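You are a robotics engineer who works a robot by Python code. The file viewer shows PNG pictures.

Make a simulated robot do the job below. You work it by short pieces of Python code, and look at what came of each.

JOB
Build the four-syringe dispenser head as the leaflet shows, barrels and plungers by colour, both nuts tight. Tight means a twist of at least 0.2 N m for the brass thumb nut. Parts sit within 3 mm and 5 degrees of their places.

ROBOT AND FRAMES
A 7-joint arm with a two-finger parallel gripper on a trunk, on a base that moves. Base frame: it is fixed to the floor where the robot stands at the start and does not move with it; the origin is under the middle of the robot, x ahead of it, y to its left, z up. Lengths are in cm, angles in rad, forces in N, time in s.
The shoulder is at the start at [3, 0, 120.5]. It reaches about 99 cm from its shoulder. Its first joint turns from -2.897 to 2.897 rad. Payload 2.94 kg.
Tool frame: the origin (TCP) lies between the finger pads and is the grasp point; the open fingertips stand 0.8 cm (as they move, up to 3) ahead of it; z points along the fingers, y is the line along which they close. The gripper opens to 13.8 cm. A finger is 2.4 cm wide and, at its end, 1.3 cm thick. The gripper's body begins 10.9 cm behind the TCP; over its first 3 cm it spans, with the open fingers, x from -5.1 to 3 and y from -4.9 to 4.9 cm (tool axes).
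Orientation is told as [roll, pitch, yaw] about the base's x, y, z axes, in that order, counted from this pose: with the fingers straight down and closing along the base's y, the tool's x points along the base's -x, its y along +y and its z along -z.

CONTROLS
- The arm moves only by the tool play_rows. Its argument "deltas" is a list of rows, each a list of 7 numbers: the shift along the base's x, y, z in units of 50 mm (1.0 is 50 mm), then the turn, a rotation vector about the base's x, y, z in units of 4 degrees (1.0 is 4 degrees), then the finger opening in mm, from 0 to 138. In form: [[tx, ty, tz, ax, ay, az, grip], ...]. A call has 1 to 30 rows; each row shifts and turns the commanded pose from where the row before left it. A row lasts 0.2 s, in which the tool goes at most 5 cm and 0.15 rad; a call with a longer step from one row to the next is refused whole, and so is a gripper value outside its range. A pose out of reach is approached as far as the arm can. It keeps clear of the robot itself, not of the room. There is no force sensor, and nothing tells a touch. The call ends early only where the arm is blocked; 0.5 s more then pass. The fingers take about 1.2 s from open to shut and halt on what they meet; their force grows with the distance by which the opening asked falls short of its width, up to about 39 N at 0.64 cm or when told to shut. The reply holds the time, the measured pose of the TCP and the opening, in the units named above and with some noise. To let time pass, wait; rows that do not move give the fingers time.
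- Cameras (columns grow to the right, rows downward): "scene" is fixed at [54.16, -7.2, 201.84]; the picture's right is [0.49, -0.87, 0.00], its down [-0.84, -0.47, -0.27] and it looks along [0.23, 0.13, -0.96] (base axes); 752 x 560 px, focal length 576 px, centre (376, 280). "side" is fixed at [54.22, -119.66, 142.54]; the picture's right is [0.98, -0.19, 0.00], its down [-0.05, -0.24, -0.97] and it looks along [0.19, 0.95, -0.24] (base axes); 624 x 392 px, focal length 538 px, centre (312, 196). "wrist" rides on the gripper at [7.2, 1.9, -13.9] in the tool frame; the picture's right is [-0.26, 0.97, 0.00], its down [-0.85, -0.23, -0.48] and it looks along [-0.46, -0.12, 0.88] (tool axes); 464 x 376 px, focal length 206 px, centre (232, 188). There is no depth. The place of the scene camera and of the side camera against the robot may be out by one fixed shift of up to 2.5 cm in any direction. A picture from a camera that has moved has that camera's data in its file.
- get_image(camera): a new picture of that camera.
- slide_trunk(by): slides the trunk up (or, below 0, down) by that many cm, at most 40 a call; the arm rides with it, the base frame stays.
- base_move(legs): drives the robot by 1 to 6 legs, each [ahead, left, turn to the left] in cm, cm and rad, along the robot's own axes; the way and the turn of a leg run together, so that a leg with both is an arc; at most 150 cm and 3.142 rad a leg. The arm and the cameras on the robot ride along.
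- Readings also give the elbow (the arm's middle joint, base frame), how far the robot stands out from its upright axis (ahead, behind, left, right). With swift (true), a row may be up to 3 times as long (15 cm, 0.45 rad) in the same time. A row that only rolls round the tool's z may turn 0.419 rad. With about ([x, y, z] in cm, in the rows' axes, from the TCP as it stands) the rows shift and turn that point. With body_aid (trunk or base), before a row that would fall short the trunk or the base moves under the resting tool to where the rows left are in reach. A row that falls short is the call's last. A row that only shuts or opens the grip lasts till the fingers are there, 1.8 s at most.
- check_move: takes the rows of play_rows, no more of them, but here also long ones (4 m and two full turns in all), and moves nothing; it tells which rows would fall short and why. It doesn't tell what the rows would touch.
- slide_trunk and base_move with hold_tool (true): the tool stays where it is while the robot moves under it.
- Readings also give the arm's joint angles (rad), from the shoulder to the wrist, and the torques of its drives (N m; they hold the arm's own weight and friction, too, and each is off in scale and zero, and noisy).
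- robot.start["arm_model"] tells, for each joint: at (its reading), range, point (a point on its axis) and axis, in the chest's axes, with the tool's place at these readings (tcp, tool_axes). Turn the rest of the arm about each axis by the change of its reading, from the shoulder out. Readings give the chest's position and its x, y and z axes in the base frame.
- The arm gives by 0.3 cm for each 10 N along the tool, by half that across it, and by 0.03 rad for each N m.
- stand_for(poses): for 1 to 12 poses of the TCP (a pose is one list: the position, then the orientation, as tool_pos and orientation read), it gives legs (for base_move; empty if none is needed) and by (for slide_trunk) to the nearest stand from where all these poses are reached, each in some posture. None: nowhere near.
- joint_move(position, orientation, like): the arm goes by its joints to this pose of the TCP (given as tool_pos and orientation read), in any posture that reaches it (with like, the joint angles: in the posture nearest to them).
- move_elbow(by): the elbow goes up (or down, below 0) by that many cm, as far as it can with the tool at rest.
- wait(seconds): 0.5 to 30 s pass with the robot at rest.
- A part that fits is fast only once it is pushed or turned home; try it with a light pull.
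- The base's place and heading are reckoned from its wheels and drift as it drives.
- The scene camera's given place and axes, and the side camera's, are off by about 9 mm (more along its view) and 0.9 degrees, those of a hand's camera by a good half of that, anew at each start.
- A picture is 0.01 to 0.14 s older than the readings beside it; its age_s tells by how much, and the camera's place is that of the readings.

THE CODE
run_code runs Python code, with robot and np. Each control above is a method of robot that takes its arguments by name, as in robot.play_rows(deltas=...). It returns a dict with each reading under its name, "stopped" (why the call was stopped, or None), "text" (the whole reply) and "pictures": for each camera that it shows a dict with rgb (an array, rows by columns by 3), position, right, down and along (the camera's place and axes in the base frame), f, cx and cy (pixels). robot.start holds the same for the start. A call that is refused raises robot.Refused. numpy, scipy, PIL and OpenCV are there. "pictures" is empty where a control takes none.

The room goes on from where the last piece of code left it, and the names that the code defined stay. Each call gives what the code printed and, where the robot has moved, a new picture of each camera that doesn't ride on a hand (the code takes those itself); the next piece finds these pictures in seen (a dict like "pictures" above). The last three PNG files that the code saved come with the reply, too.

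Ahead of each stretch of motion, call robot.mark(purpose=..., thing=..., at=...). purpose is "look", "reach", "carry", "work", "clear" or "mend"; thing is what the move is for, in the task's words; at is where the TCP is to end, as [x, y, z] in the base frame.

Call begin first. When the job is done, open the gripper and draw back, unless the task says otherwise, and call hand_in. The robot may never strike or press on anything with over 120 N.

Request:
begin()

```text
The code runs in /workdir/runs/start0.
time: 0.0
tool_pos: [34.52, 28.27, 125.28]
orientation: [-0.002, -0.003, 0.002]
gripper_width: 13.79
joint angles: [-1.278, 0.127, -0.604, 1.658, 0.073, 1.377, 0.661]
joint torques: [-0.02, -10.44, -0.47, -8.84, -0.04, -0.01, -0.18]
elbow: [6.99, 6.65, 155.65]
trunk travel left (down, up): [-42.5, 2.9]
robot x, y, heading: [0.31, -0.09, 0.002]
stands out: [39.5, 28.3, 37.6, 28.3]
chest position: [0.05, 0.03, 120.57]
chest axes: [[1.0, 0.0, 0.0], [0.0, 1.0, 0.0], [0.0, 0.0, 1.0]]
at 0 s; pictures: scene, side
```

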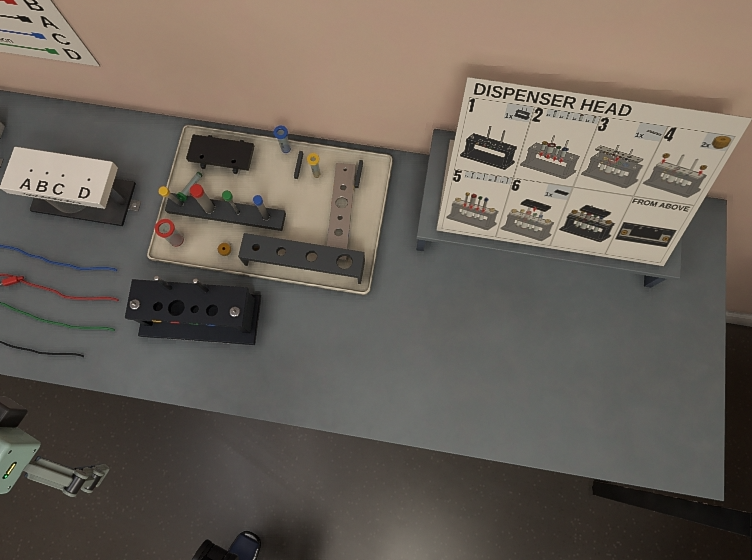

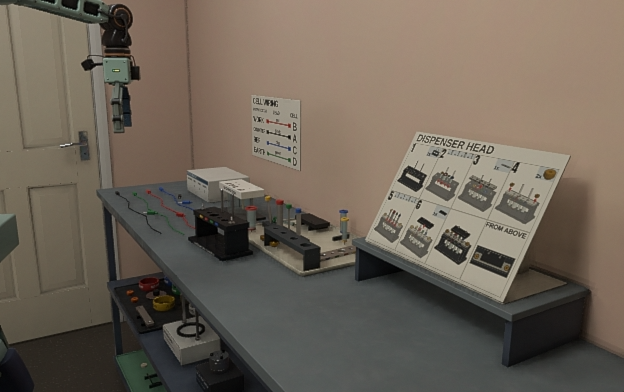

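```python
import numpy as np, cv2
from PIL import Image
print(robot.start.keys())
print(robot.start['arm_model'])
for k,v in robot.start['pictures'].items():
    print(k,{a:b for a,b in v.items() if a!='rgb'})
def crop(rgb,x0,y0,x1,y1,s,name):
    im=Image.fromarray(rgb[y0:y1,x0:x1]).resize((int((x1-x0)*s),int((y1-y0)*s)),Image.LANCZOS); im.save(name)
sc=robot.start['pictures']['scene']; sd=robot.start['pictures']['side']
crop(sc['rgb'],430,70,752,280,4,'a.png')
crop(sc['rgb'],110,110,410,360,4,'b.png')
w=robot.get_image(camera='wrist')
print(w['text'])
Image.fromarray(w['pictures']['wrist']['rgb']).resize((928,752)).save('c.png')
```

```text
dict_keys(['stopped', 'text', 'time', 'tool_pos', 'orientation', 'gripper_width', 'joint angles', 'joint torques', 'elbow', 'trunk travel left (down, up)', 'robot x, y, heading', 'stands out', 'chest position', 'chest axes', 'pictures', 'arm_model'])
{'at': [-1.27793, 0.12741, -0.60441, 1.65894, 0.0733, 1.37689, 0.66078], 'range': [[-2.86234, 2.86234], [-1.46608, 2.05949], [-2.56563, 2.56563], [0.03491, 2.56563], [-2.86234, 2.86234], [-2.00713, 2.00713], [-3.00197, 3.00197]], 'point': [[3.0, 0.0, -14.0], [3.0, 0.0, 0.0], [3.4, 1.32, 10.71], [6.99, 6.49, 35.35], [16.01, 13.86, 36.55], [34.42, 28.24, 31.99], [34.43, 28.24, 24.99]], 'axis': [[0.0, 0.0, -1.0], [-0.9574, 0.2887, 0.0], [0.0367, 0.1217, 0.9919], [-0.625, 0.7772, -0.0722], [0.7735, 0.6042, -0.1915], [-0.6157, 0.788, -0.0004], [0.0012, 0.0004, -1.0]], 'slides': [False, False, False, False, False, False, False], 'tcp': [34.45, 28.25, 4.79], 'tool_axes': [[-1.0, -0.0024, -0.0012], [-0.0024, 1.0, 0.0004], [0.0012, 0.0004, -1.0]]}
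scene {'position': array([ 54.16,  -7.2 , 201.84]), 'right': array([ 0.4913, -0.871 ,  0.    ]), 'down': array([-0.8393, -0.4734, -0.2676]), 'along': array([ 0.2331,  0.1314, -0.9635]), 'f': 575.5, 'cx': 376.0, 'cy': 280.0, 'age_s': 0.09}
wrist {'position': array([ 27.25,  30.3 , 139.36]), 'right': array([0.261 , 0.9654, 0.0011]), 'down': array([ 0.8481, -0.2298,  0.4774]), 'along': array([ 0.4611, -0.1237, -0.8787]), 'f': 205.5, 'cx': 232.0, 'cy': 188.0, 'age_s': 0.076}
side {'position': array([  54.22, -119.66,  142.54]), 'right': array([ 0.981 , -0.1938,  0.    ]), 'down': array([-0.0466, -0.2361, -0.9706]), 'along': array([ 0.1881,  0.9522, -0.2406]), 'f': 538.5, 'cx': 312.0, 'cy': 196.0, 'age_s': 0.074}
taken
at 0 s; pictures: a.png, b.png, c.png
```

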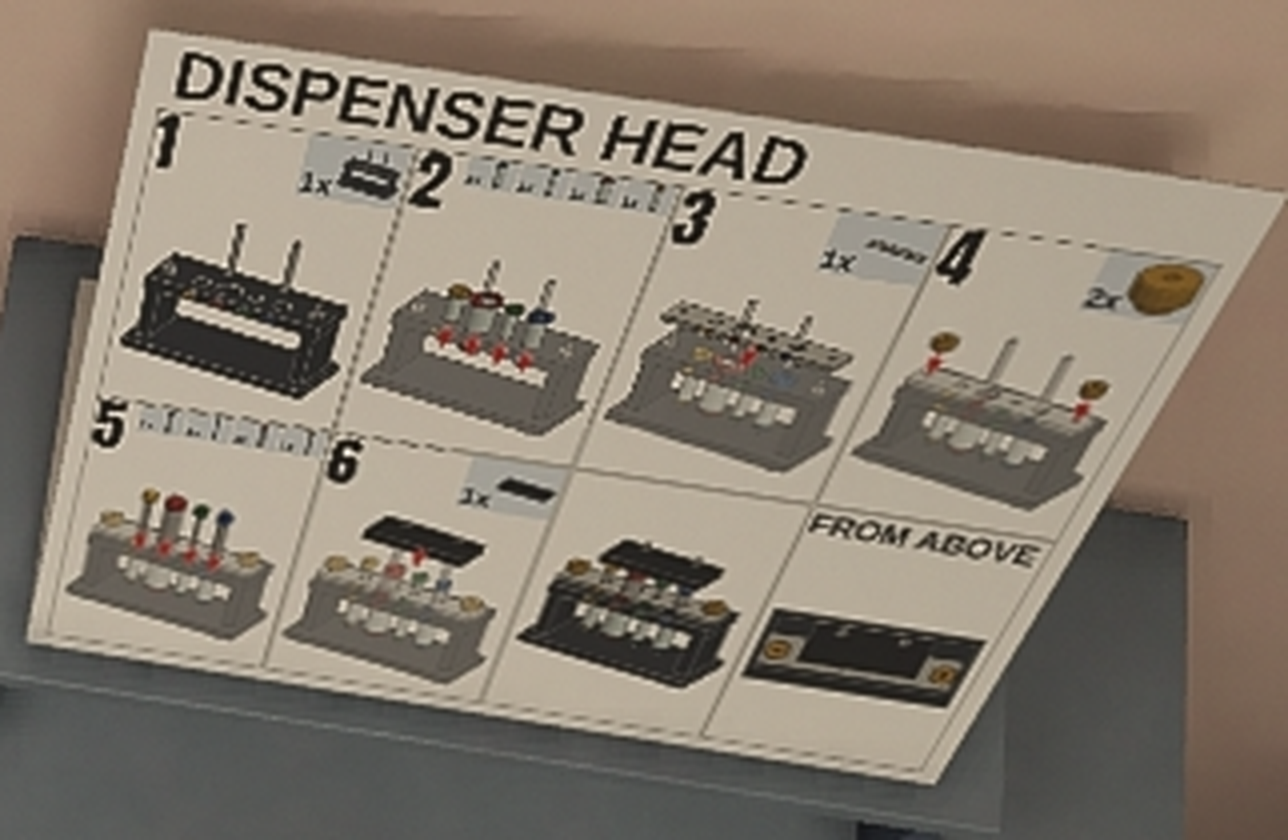

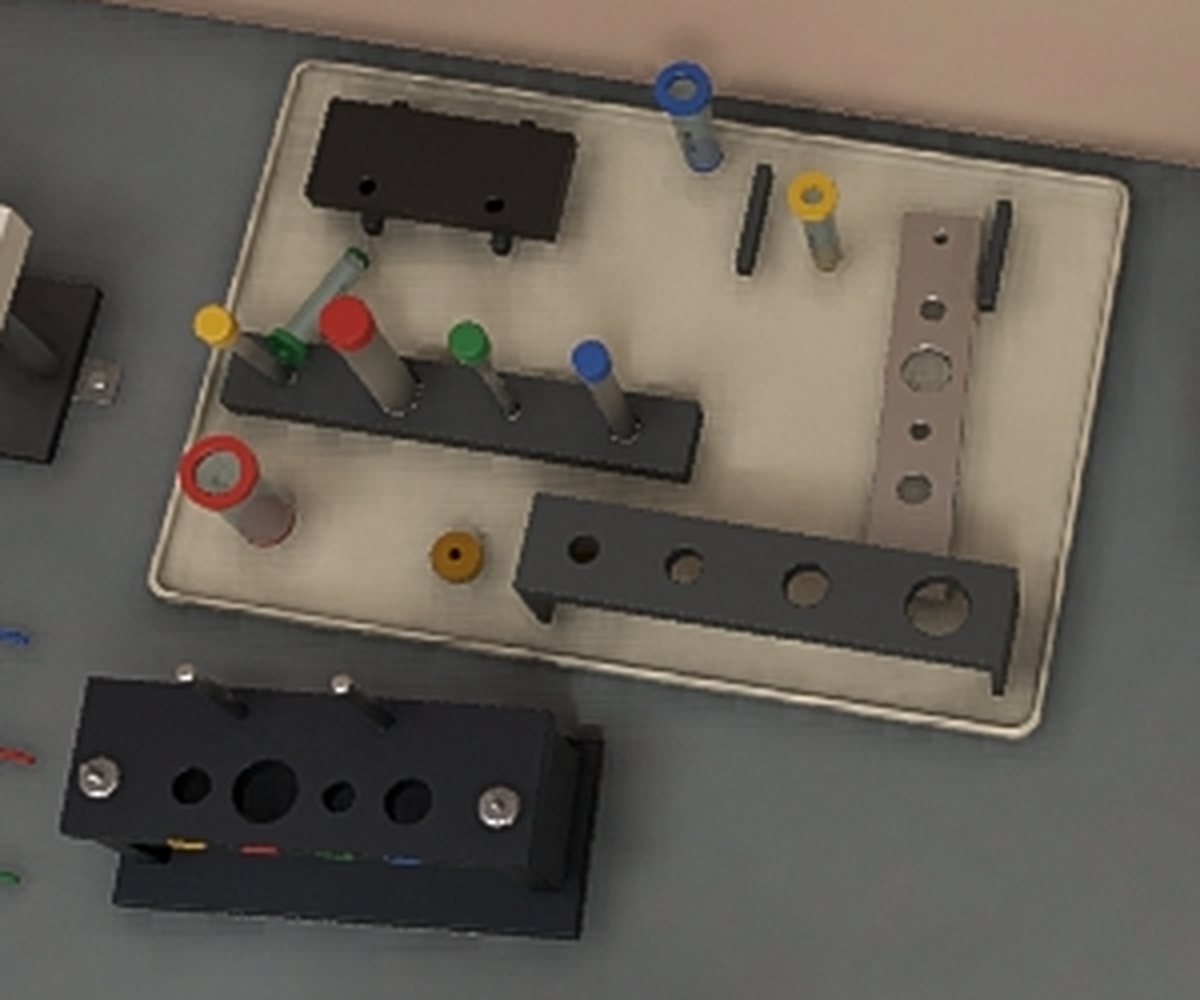

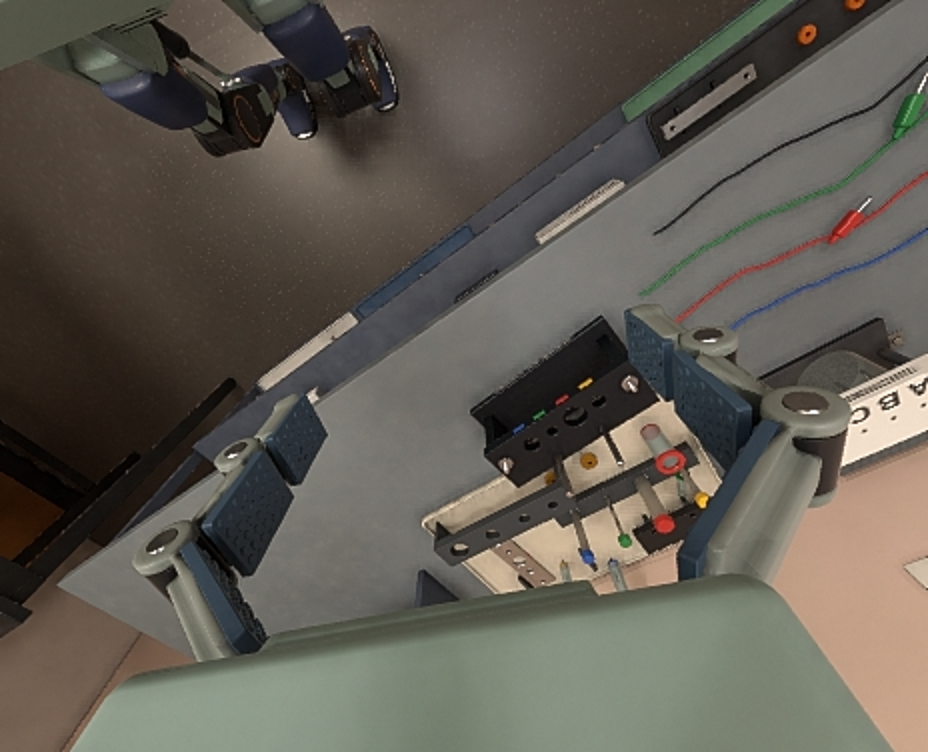

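```python
def avg(cam,n=8):
    ims=[];p=None
    for i in range(n):
        p=robot.get_image(camera=cam)['pictures'][cam]; ims.append(p['rgb'].astype(np.float32))
    q=dict(p); q['rgb']=np.clip(np.mean(ims,0),0,255).astype(np.uint8); q['f32']=np.mean(ims,0)
    return q
SC=avg('scene',12); SD=avg('side',12); W0=avg('wrist',12)
def gam(rgb,g=0.7): return (255*(rgb/255.)**g).astype(np.uint8)
crop(gam(SD['rgb']),180,170,370,290,7,'a.png')
crop(gam(SD['rgb']),355,120,585,320,6,'b.png')
crop(gam(W0['rgb']),200,150,380,305,7,'c.png')
```

```text
at 0 s; pictures: a.png, b.png, c.png
```

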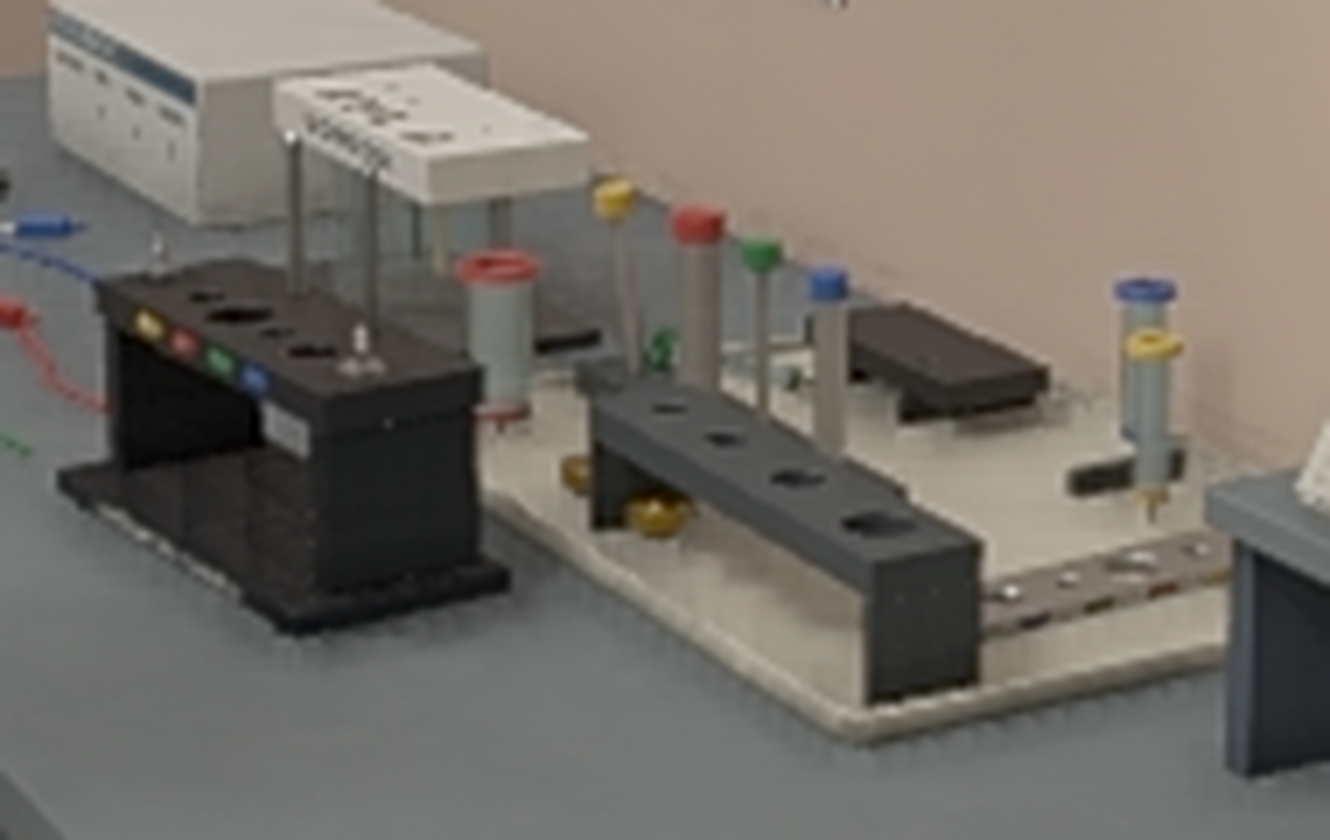

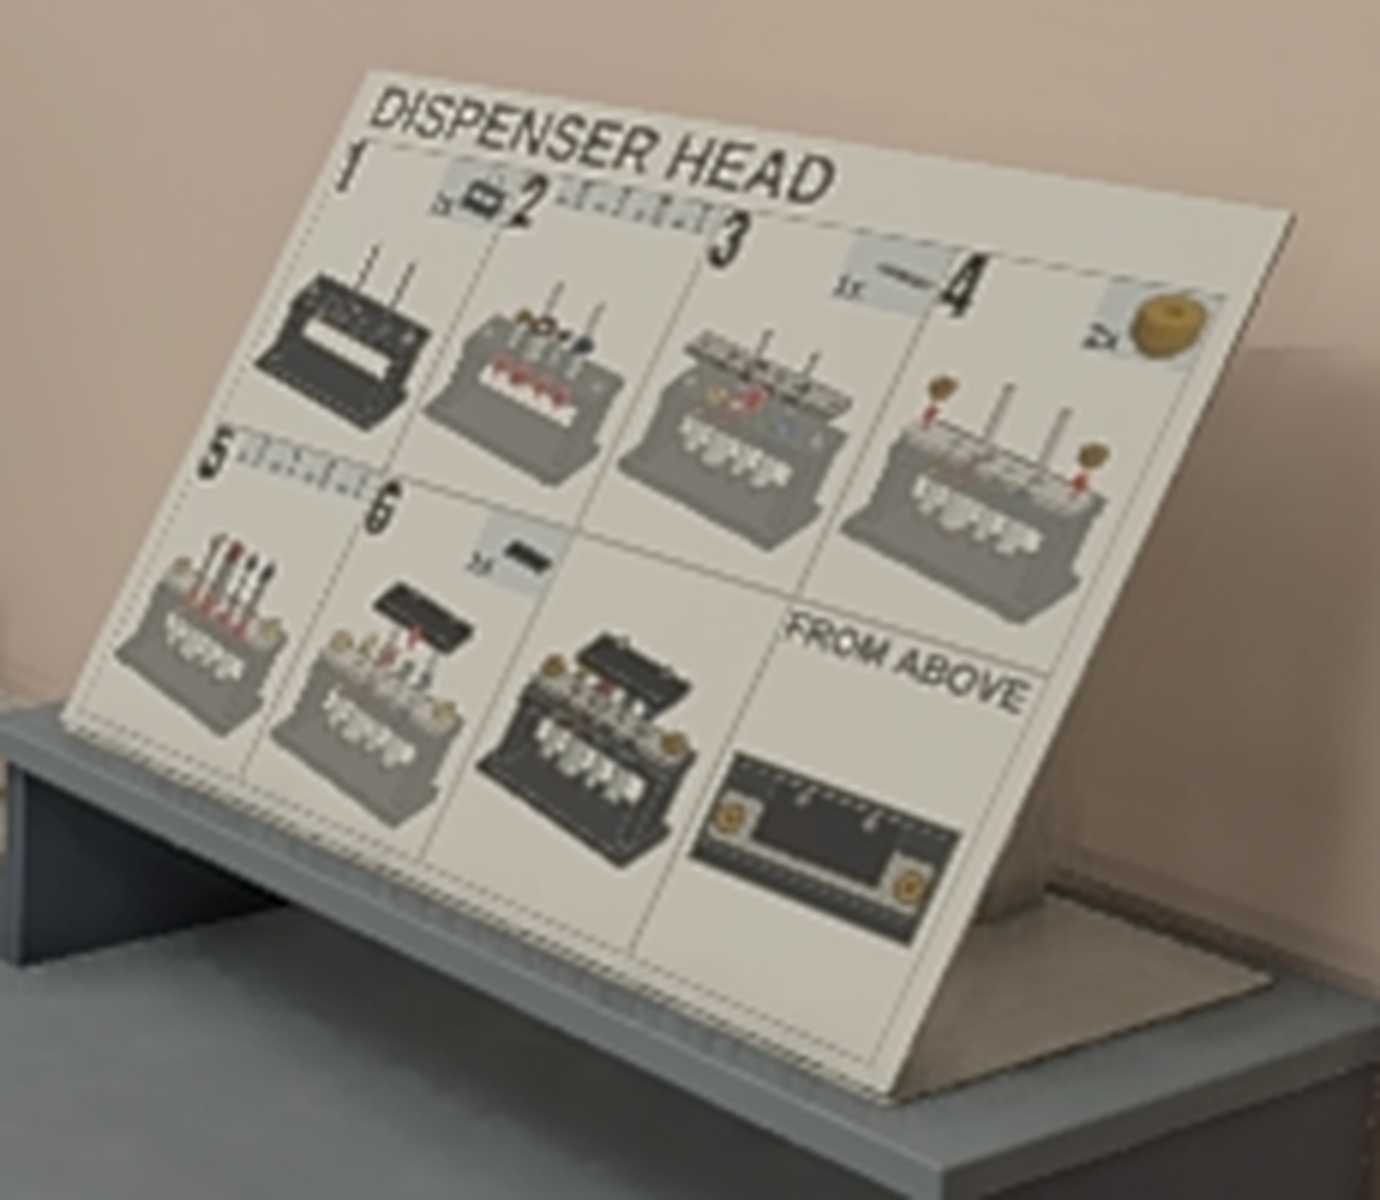

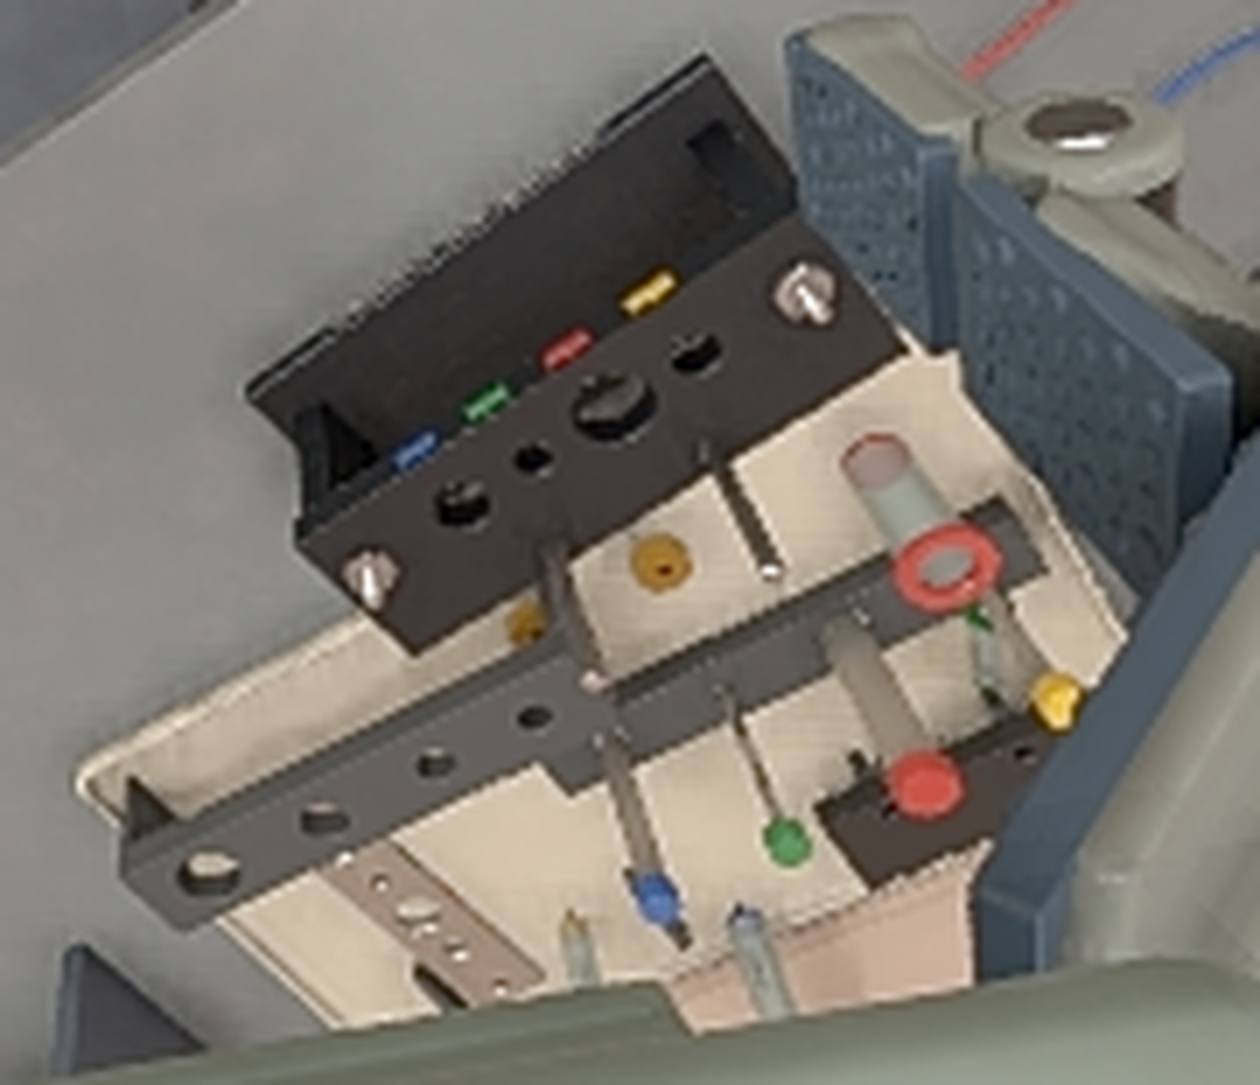

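```python
def ray(c,u,v):
    d=c['along']+c['right']*(u-c['cx'])/c['f']+c['down']*(v-c['cy'])/c['f']; return np.array(c['position'],float),d/np.linalg.norm(d)
def proj(c,P):
    P=np.asarray(P,float); d=P-c['position']; z=d@c['along']
    return np.stack([c['cx']+c['f']*(d@c['right'])/z,c['cy']+c['f']*(d@c['down'])/z],-1)
def atz(c,u,v,z):
    o,d=ray(c,u,v); return o+d*(z-o[2])/d[2]
def tri(obs):
    A=np.zeros((3,3));b=np.zeros(3)
    for c,u,v in obs:
        o,d=ray(c,u,v); M=np.eye(3)-np.outer(d,d); A+=M;b+=M@o
    P=np.linalg.solve(A,b)
    return P,[np.round(proj(c,P)-[u,v],1) for c,u,v in obs]
s=lambda x,y:(SC,110+x/4,110+y/4)
d=lambda x,y:(SD,180+x/7,170+y/7)
w=lambda x,y:(W0,200+x/7,150+y/7)
pts={
'rodL':[s(186,673),d(291,135),w(770,571)],
'rodR':[s(341,684),d(373,172),w(594,682)],
'studL':[s(94,775),d(158,236),w(820,315)],
'studR':[s(497,804),d(361,327),w(374,598)],
'redB':[s(219,472),d(498,264),w(946,568)],
'blueB':[s(684,88),d(1145,288)],
'yelB':[s(813,194),d(1154,342)],
'yelP':[s(214,325),d(615,188),w(1058,705)],
'redP':[s(346,321),d(699,214),w(926,788)],
'grnP':[s(468,342),d(762,247),w(787,843)],
'bluP':[s(591,359),d(828,274),w(657,903)],
'nut1':[s(456,555),w(663,568)],
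'nut2':[d(657,508),w(535,625)],
'holeR':[s(265,790),d(240,315),w(613,407)],
'holeB':[s(408,801),d(312,351),w(462,507)],
'holeY':[s(191,786),d(205,297),w(696,354)],
'holeG':[s(339,796),d(276,333),w(533,458)],
'rack4':[s(938,606),d(878,522),w(209,873)],
'rack1':[s(584,549),d(669,408),w(534,717)],
'plateR':[s(926,369),d(1133,564),w(417,915)],
'trayc':[s(1030,730),d(860,730),w(82,775)],
}
np.set_printoptions(precision=2,suppress=True,linewidth=160)
for k,o in pts.items():
    P,r=tri(o); print(k,P,r)
crop(gam(SC['rgb']),140,115,280,270,8,'a.png')
crop(gam(SC['rgb']),230,115,400,300,7,'b.png')
crop(gam(SC['rgb'],0.5),115,265,275,355,8,'c.png')
```

```text
rodL [ 58.59  38.74 106.15] [array([0.1, 2.6]), array([ 1.8, -0.9]), array([ 0.6, -1.2])]
rodR [ 61.66  32.93 105.87] [array([-0.1,  1.2]), array([ 1.6, -1.3]), array([-0.4, -1.9])]
studL [ 53.    42.07 101.28] [array([-0.3,  1.7]), array([ 2.4, -1.4]), array([-0.6, -2.5])]
studR [ 60.79  26.18 101.03] [array([-2.4,  0.3]), array([ 2.2, -0.8]), array([-1.8, -1.5])]
redB [67.97 47.14 97.84] [array([0.2, 2.6]), array([ 2. , -1.2]), array([ 0.6, -1.2])]
blueB [96.46 39.25 97.16] [array([-1.9,  2.8]), array([ 2.1, -0.7])]
yelB [94.57 30.45 97.25] [array([-1.9,  2.8]), array([ 2.2, -0.7])]
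yelP [ 73.64  50.19 100.29] [array([0.9, 3.2]), array([ 1.6, -0.9]), array([ 1.5, -0.5])]
redP [ 76.91  45.14 100.16] [array([-0.3,  2.7]), array([ 1.7, -0.9]), array([ 0.6, -0.6])]
grnP [78.94 39.68 99.91] [array([-0.7,  2.4]), array([ 1.7, -0.9]), array([ 0.2, -0.5])]
bluP [ 81.    34.14 100.03] [array([-1.4,  2.4]), array([ 1.9, -0.8]), array([-0.1, -0.5])]
nut1 [71.48 37.84 91.47] [array([-0. , -0.1]), array([-0., -0.])]
nut2 [72.99 31.97 90.92] [array([ 1.3, -1.5]), array([-0.7, -1.8])]
holeR [56.25 35.83 99.28] [array([-0.1,  1.7]), array([ 2.3, -1.4]), array([-0.4, -2.2])]
holeB [59.03 30.07 99.2 ] [array([-0.9,  1.2]), array([ 2.4, -1.4]), array([-1. , -2.2])]
holeY [54.8  38.76 99.36] [array([0.4, 1.6]), array([ 2.2, -1.5]), array([-0.2, -2.4])]
holeG [57.66 32.85 99.23] [array([-0.6,  1.5]), array([ 2.3, -1.4]), array([-0.7, -2.1])]
rack4 [79.73 14.95 95.38] [array([-3.3,  0.6]), array([ 2.6, -0.8]), array([-1.6, -0.9])]
rack1 [73.73 30.94 95.58] [array([-1.4,  1.7]), array([ 2.3, -1.3]), array([-0.6, -1.3])]
plateR [91.84 22.86 90.2 ] [array([-2.2,  1.3]), array([ 2.3, -1.2]), array([-0.8, -0.9])]
trayc [77.96  8.86 89.58] [array([-2.9, -0.3]), array([ 2.9, -1.3]), array([-1.9, -1.5])]
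at 0 s; pictures: a.png, b.png, c.png
```

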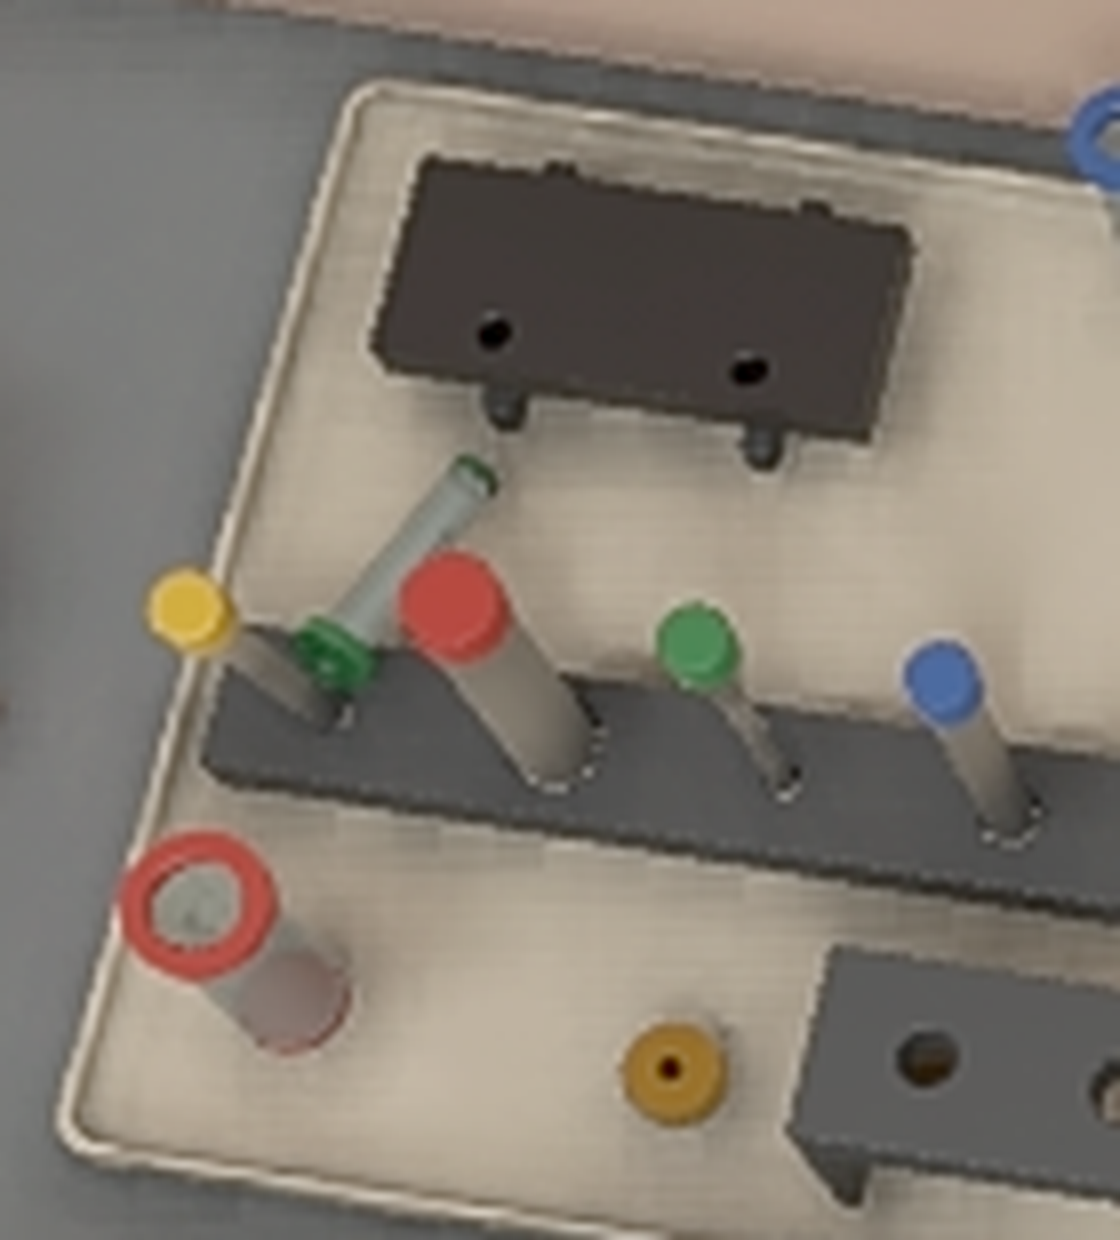

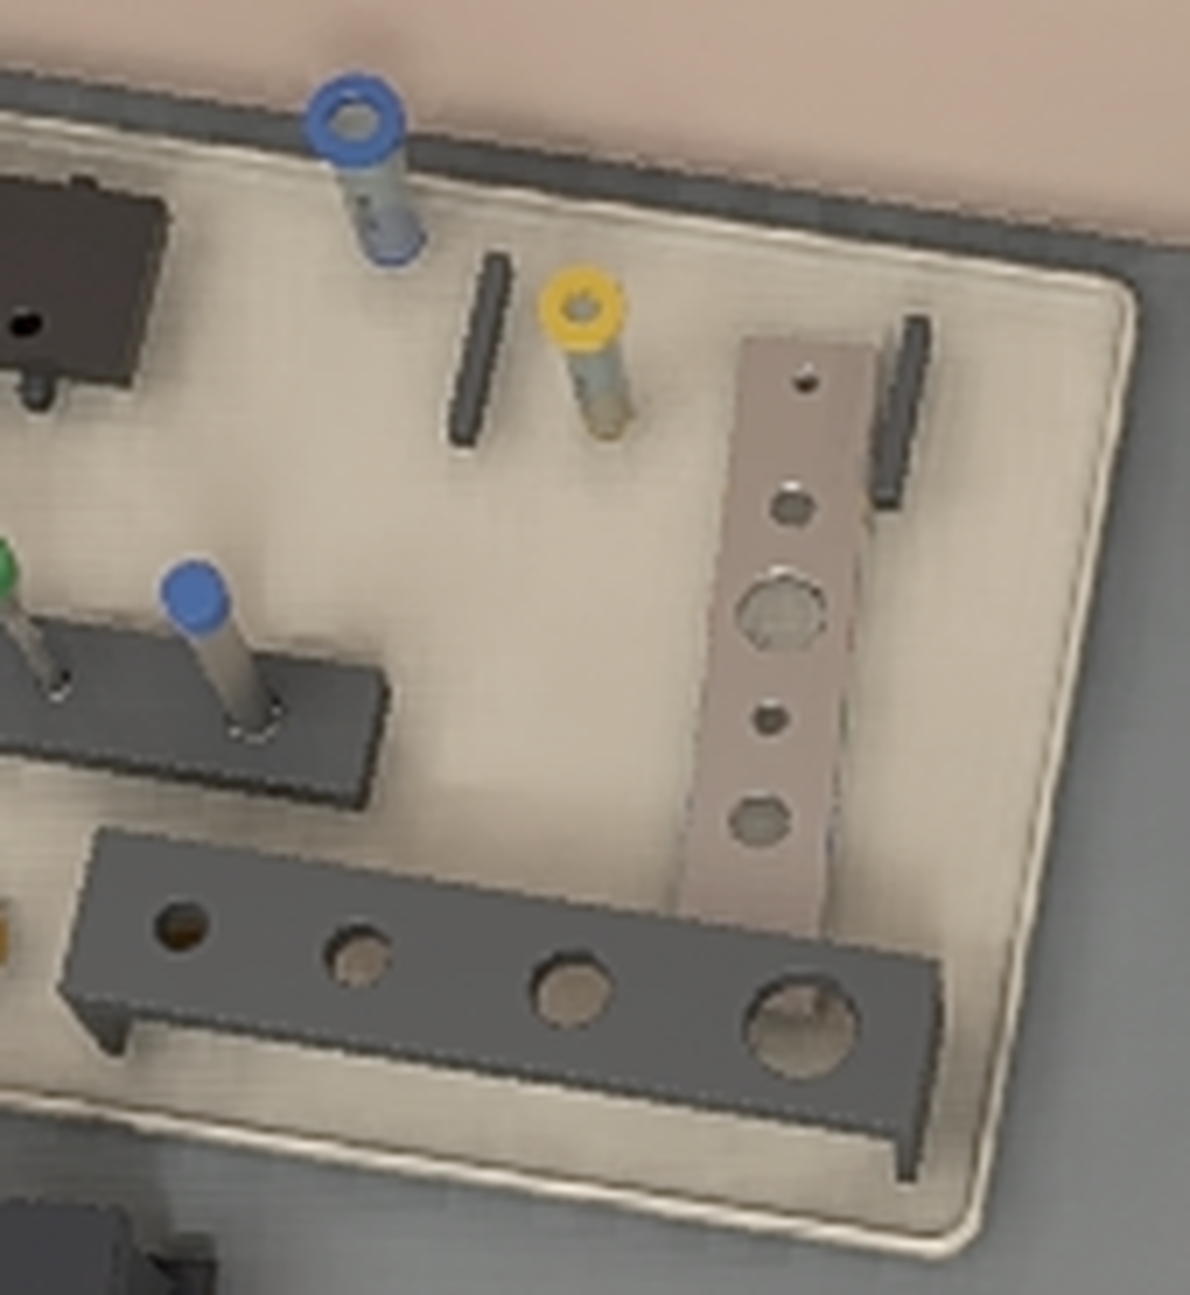

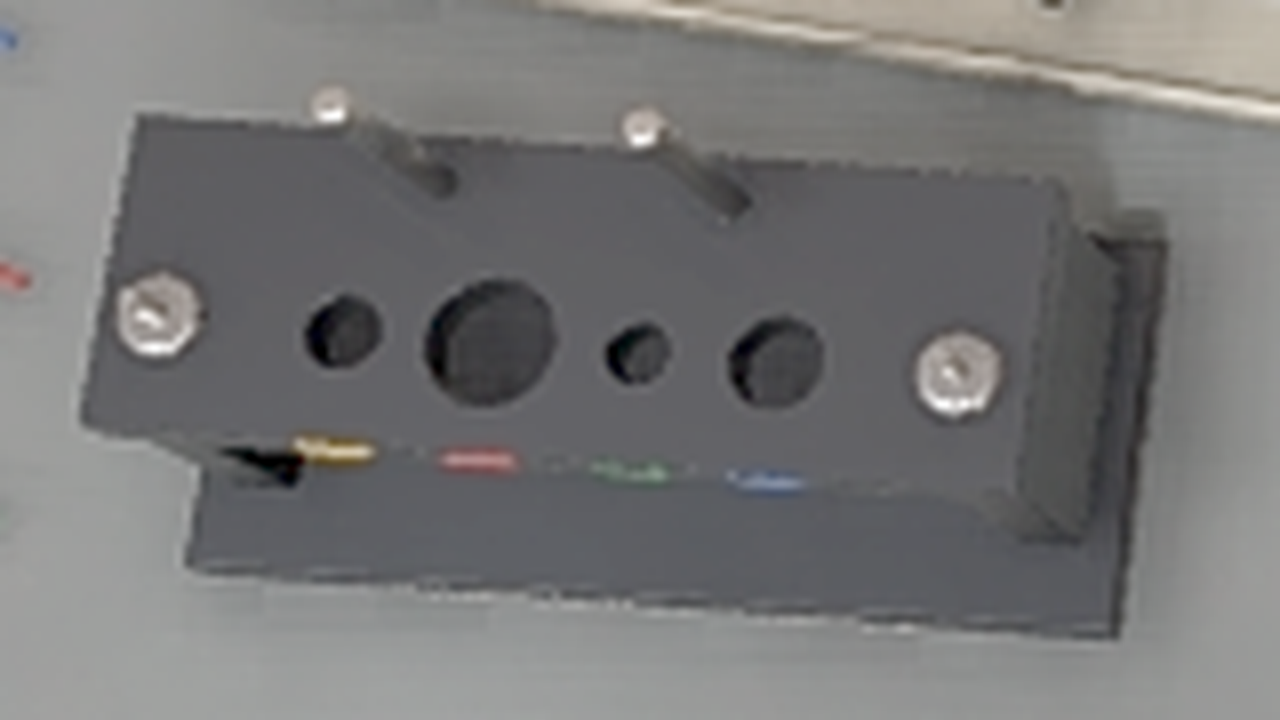

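```python
from scipy.spatial.transform import Rotation as Rot
from scipy.optimize import least_squares
def adjcam(c,p):
    R=Rot.from_rotvec(p[3:6]).as_matrix(); q=dict(c)
    q['position']=c['position']+p[:3]
    for k in('right','down','along'): q[k]=R@c[k]
    return q
names=list(pts)
def res(x):
    cams={id(SC):adjcam(SC,x[0:6]),id(SD):adjcam(SD,x[6:12]),id(W0):adjcam(W0,x[12:18])}
    r=[]
    for i,k in enumerate(names):
        P=x[18+3*i:21+3*i]
        for c,u,v in pts[k]: r+=list((proj(cams[id(c)],P)-[u-.5,v-.5])/0.4)
    r+=list(x[0:3]/1.5)+list(x[3:6]/0.012)+list(x[6:9]/1.5)+list(x[9:12]/0.012)+list(x[12:15]/0.4)+list(x[15:18]/0.007)
    g=lambda k:x[18+3*names.index(k):21+3*names.index(k)]
    for a,b in[('studL','studR'),('rodL','rodR'),('rack1','rack4'),('holeY','holeB'),('redP','bluP')]: r.append((g(a)[2]-g(b)[2])/0.1)
    return np.array(r)
x0=np.concatenate([np.zeros(18)]+[tri(pts[k])[0] for k in names])
o=least_squares(res,x0); x=o.x
print(x[:18].reshape(3,6), np.sqrt(np.mean(o.fun**2)))
SC1=adjcam(SC,x[:6]);SD1=adjcam(SD,x[6:12]);W1=adjcam(W0,x[12:18])
G0={k:x[18+3*i:21+3*i] for i,k in enumerate(names)}
zt=89.0
e1=atz(SC1,0,374,zt);e2=atz(SC1,724,498,zt);w1=atz(SC1,0,90,zt);w2=atz(SC1,400,151,zt)
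print(e1,e2,w1,w2)
dv=(e1-e2);dv/=np.linalg.norm(dv); th=np.arctan2(-dv[0],dv[1]);print('heading',th,np.degrees(th))
U=np.array([np.cos(th),np.sin(th),0]);V=np.array([-np.sin(th),np.cos(th),0])
uv=lambda P:np.array([P@U,P@V,P[2]])
for k,P in G0.items(): print(k,P,uv(P))
print('edge',uv(e1),uv(e2),'wall',uv(w1),uv(w2))
Image.fromarray(gam(SD['rgb'])).resize((1248,784),Image.LANCZOS).save('a.png')
```

```text
[[ 1.69  0.12 -1.98 -0.    0.   -0.  ]
 [ 1.44 -0.23 -1.16 -0.   -0.01 -0.  ]
 [-0.22  0.01  0.22  0.    0.   -0.  ]] 0.5570271826307502
[30.88 61.43 89.  ] [ 77.66 -67.01  89.  ] [ 79.61 101.2   89.  ] [109.75  17.45  89.  ]
heading 0.3492865175358549 20.012643295626702
rodL [ 60.45  39.   104.4 ] [ 70.14  15.96 104.4 ]
rodR [ 63.43  32.93 104.38] [ 70.87   9.23 104.38]
studL [54.78 42.49 99.34] [66.01 21.18 99.34]
studR [62.55 25.98 99.38] [67.67  3.01 99.38]
redB [69.88 47.51 96.09] [81.92 20.72 96.09]
blueB [98.3  38.96 96.02] [105.7    2.97  96.02]
yelB [96.42 30.24 96.09] [100.95  -4.58  96.09]
yelP [75.56 50.56 98.68] [88.3  21.65 98.68]
redP [78.82 45.3  98.65] [89.57 15.59 98.65]
grnP [80.82 39.7  98.46] [89.53  9.64 98.46]
bluP [82.87 34.03 98.66] [89.52  3.62 98.66]
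nut1 [72.97 37.94 89.55] [81.54 10.68 89.55]
nut2 [75.1  31.9  89.23] [81.48  4.27 89.23]
holeR [58.01 36.03 97.45] [66.84 14.   97.45]
holeB [60.79 30.06 97.5 ] [67.41  7.44 97.5 ]
holeY [56.54 39.07 97.49] [66.5  17.36 97.49]
holeG [59.43 32.94 97.47] [67.11 10.61 97.47]
rack4 [81.44 14.5  94.11] [ 81.48 -14.25  94.11]
rack1 [75.55 30.84 94.09] [81.54  3.12 94.09]
plateR [93.59 22.53 88.92] [ 95.64 -10.86  88.92]
trayc [79.57  8.38 88.28] [ 77.63 -19.36  88.28]
edge [50.04 47.15 89.  ] [ 50.04 -89.54  89.  ] wall [109.44  67.85  89.  ] [109.09 -21.17  89.  ]
at 0 s; pictures: a.png
```

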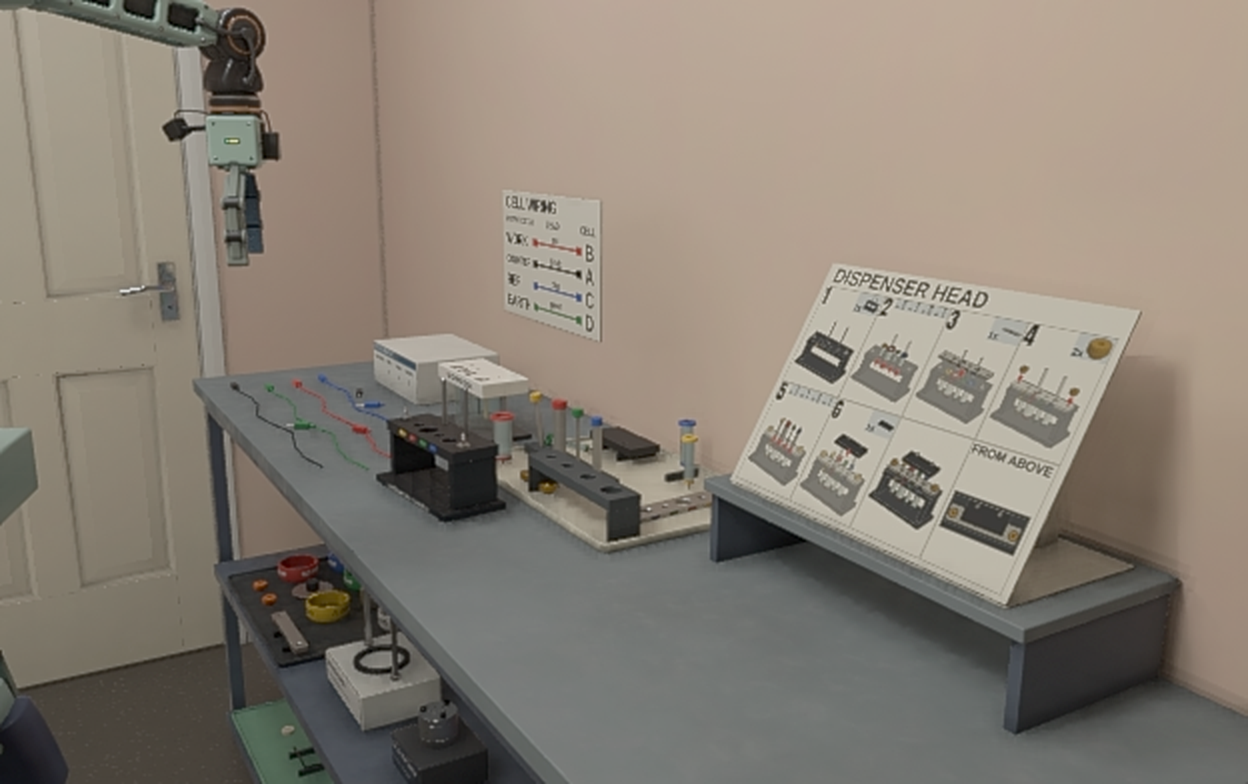

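```python
a8=lambda x,y:(140+x/8-.5,115+y/8-.5)
b7=lambda x,y:(230+x/7-.5,115+y/7-.5)
c8=lambda x,y:(115+x/8-.5,265+y/8-.5)
d7=lambda x,y:(180+x/7-.5,170+y/7-.5)
print('pusher corner tri', [ (uv(tri([(SC1,*a8(*a)),(SD1,*d7(*b))])[0]),tri([(SC1,*a8(*a)),(SD1,*d7(*b))])[1]) for a,b in [((912,228),(1047,366)),((872,425),(945,385)),((425,157),(905,303))]])
for n,p,z in [('pu',a8(425,157),90.6),('pu',a8(912,228),90.6),('pu',a8(872,425),90.6),('pu',a8(372,343),90.6),('ph',a8(494,332),90.6),('ph',a8(748,370),90.6),
 ('gfl',a8(335,655),91),('gtip',a8(474,477),89.2),('prack',a8(245,625),90.3),('prack',a8(203,755),90.3),('prack',b7(388,672),90.3),('prack',b7(363,795),90.3),
 ('br',b7(100,830),94.1),('br',b7(62,985),94.1),('br',b7(940,962),94.1),('br',b7(920,1135),94.1),('leg',b7(122,1052),88.3),('leg',b7(908,1180),88.3),
 ('pl',b7(745,338),88.8),('pl',b7(875,345),88.8),('plh',b7(806,380),88.8),('plh',b7(792,506),88.8),('plh',b7(782,614),88.8),('plh',b7(770,718),88.8),('plh',b7(760,820),88.8),
 ('rail',b7(918,318),89.6),('rail',b7(885,495),89.6),('rail',b7(498,256),89.6),('rail',b7(462,432),89.6),
 ('top',c8(137,116),97.5),('top',c8(1062,182),97.5),('top',c8(1022,492),97.5),('top',c8(82,412),97.5),('base',c8(187,565),88.8),('base',c8(1118,632),88.8),('base',c8(1168,240),88.8),
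 ('tray',a8(365,88),88.8),('tray',a8(65,1135),88.8),('tray',b7(1130,280),88.8),('toe',(250,533),4)]:
    print(n,uv(atz(SC1,*p,z)), atz(SC1,*p,z) if n=='toe' else '')
ps=[];
for i in range(20):
    p=robot.get_image(camera='wrist')['pictures']['wrist']; ps.append(np.r_[p['position'],p['along']*100,p['right']*100])
ps=np.array(ps);print(ps.mean(0),ps.std(0))
r=robot.get_image(camera='wrist');print(r.keys())
crop(gam(W0['rgb']),0,130,464,376,3,'a.png')
crop(gam(SD['rgb']),60,0,170,150,7,'b.png')
crop(gam(SC['rgb']),0,390,290,560,4,'c.png')
```

```text
pusher corner tri [(array([104.86,   9.49,  90.8 ]), [array([-0.2,  0.4]), array([ 0.3, -0.1])]), (array([99.13,  9.28, 90.79]), [array([-0.3,  0.4]), array([ 0.3, -0.1])]), (array([104.98,  22.7 ,  90.58]), [array([-0. ,  0.1]), array([ 0.1, -0. ])])]
pu [105.    22.69  90.6 ] 
pu [105.06   9.51  90.6 ] 
pu [99.33  9.3  90.6 ] 
pu [99.5  22.72 90.6 ] 
ph [100.32  19.65  90.6 ] 
ph [100.34  12.84  90.6 ] 
gfl [90.62 21.28 91.  ] 
gtip [96.8  19.73 89.2 ] 
prack [91.32 24.08 90.3 ] 
prack [87.65 24.22 90.3 ] 
prack [91.29 -0.07 90.3 ] 
prack [87.44 -0.14 90.3 ] 
br [83.93  5.99 94.1 ] 
br [79.33  6.01 94.1 ] 
br [ 83.93 -17.75  94.1 ] 
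br [ 78.95 -18.05  94.1 ] 
leg [79.24  5.58 88.3 ] 
leg [ 79.16 -17.51  88.3 ] 
pl [104.26  -8.17  88.8 ] 
pl [104.67 -12.1   88.8 ] 
plh [103.18 -10.24  88.8 ] 
plh [ 99.05 -10.56  88.8 ] 
plh [ 95.58 -10.89  88.8 ] 
plh [ 92.27 -11.13  88.8 ] 
plh [ 89.08 -11.41  88.8 ] 
rail [105.36 -13.32  89.6 ] 
rail [ 99.5  -13.34  89.6 ] 
rail [105.33  -0.43  89.6 ] 
rail [99.45 -0.52 89.6 ] 
top [70.69 23.39 97.5 ] 
top [72.62  1.98 97.5 ] 
top [65.41  1.27 97.5 ] 
top [63.74 22.71 97.5 ] 
base [61.64 23.26 88.8 ] 
base [63.73  0.5  88.8 ] 
base [73.51  1.41 88.8 ] 
tray [107.66  25.6   88.8 ] 
tray [77.57 25.68 88.8 ] 
tray [108.07 -19.38  88.8 ] 
toe [15.22  8.76  4.  ] [11.3  13.44  4.  ]
[ 27.25  30.3  139.36  46.11 -12.37 -87.87  26.1   96.54   0.11] [0. 0. 0. 0. 0. 0. 0. 0. 0.]
dict_keys(['stopped', 'text', 'taken', 'pictures'])
at 0 s; pictures: a.png, b.png, c.png
```

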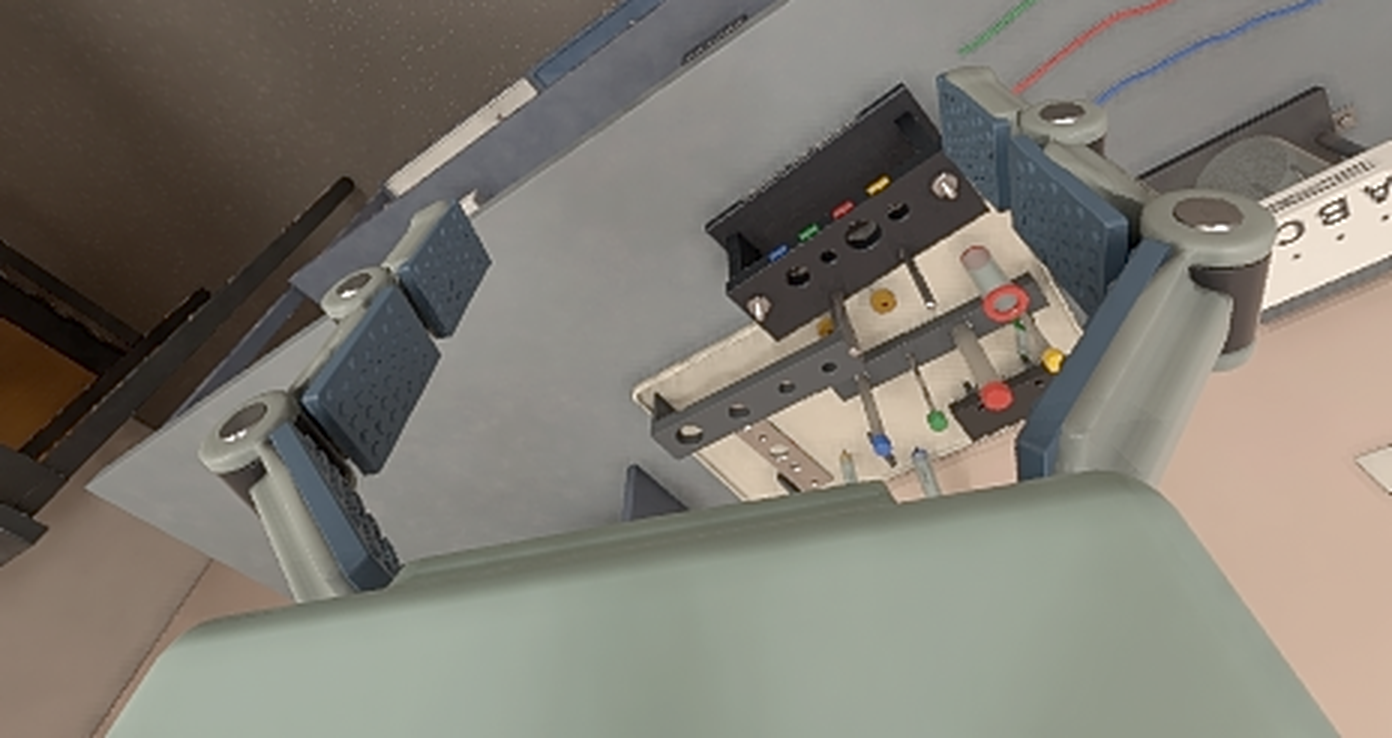

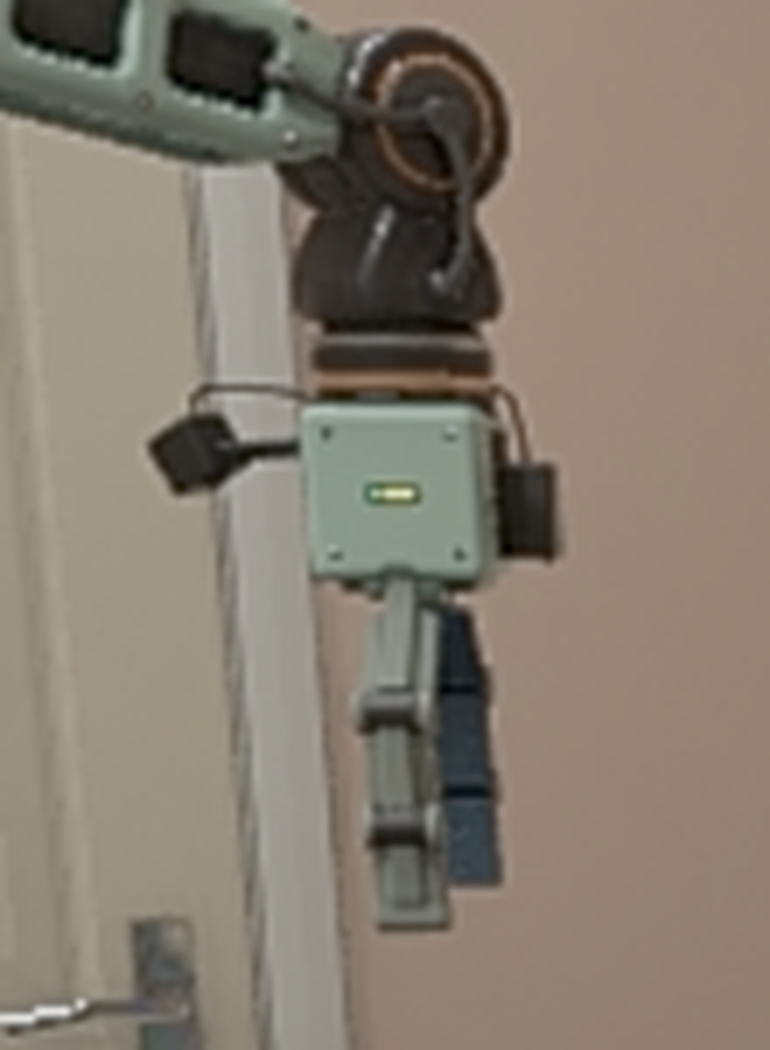

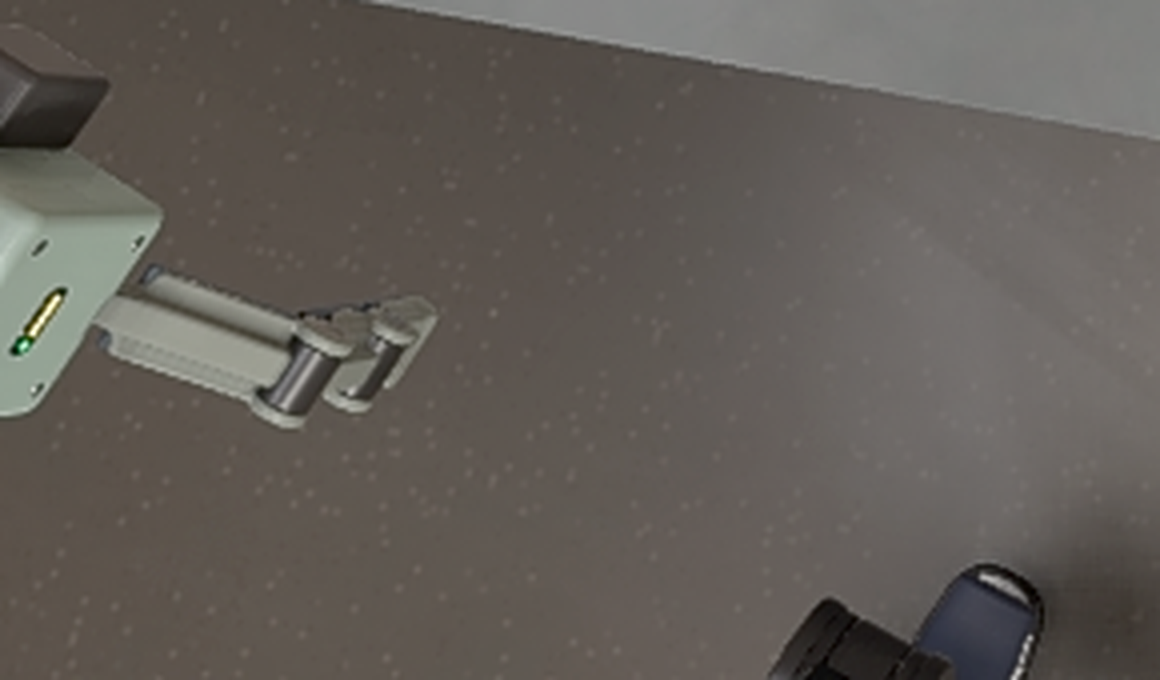

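```python
Rt=np.stack([U,V,[0,0,1]],1)   # table -> base
RD=np.diag([-1.,1,-1])
def B(p): return Rt@np.asarray(p,float)
def ori(tilt=0,yaw=0,spin=0):
    # table-frame: fingers lean forward by tilt, heading yaw, spin about the tool's own axis (deg, + = CCW from above)
    return Rt@Rot.from_euler('z',yaw,degrees=True).as_matrix()@Rot.from_euler('y',-tilt,degrees=True).as_matrix()@Rot.from_euler('z',spin,degrees=True).as_matrix()@RD
def R2rpy(R): return Rot.from_matrix(R@RD.T).as_euler('xyz')
def rpy2R(e): return Rot.from_euler('xyz',e).as_matrix()@RD
pose=lambda p,R:[float(a) for a in list(B(p))+list(R2rpy(R))]
for P in ([pose([102,16,92],ori(0,0,90))],[pose([104,3,97],ori(30))],[pose([104,3,97],ori(30)),pose([95,20,92],ori(10)),pose([66,3,102],ori(0)),pose([66,21,102],ori(0))]):
    try: print(robot.stand_for(poses=P)['text'])
    except Exception as e: print('E',e)
crop(gam(W0['rgb'],0.6),0,0,240,130,5,'a.png')
crop(gam(SD['rgb'],0.6),0,180,200,392,4,'b.png')
```

```text
legs: None
by: None
legs: None
by: None
legs: None
by: None
at 0 s; pictures: scene, side, a.png, b.png
```

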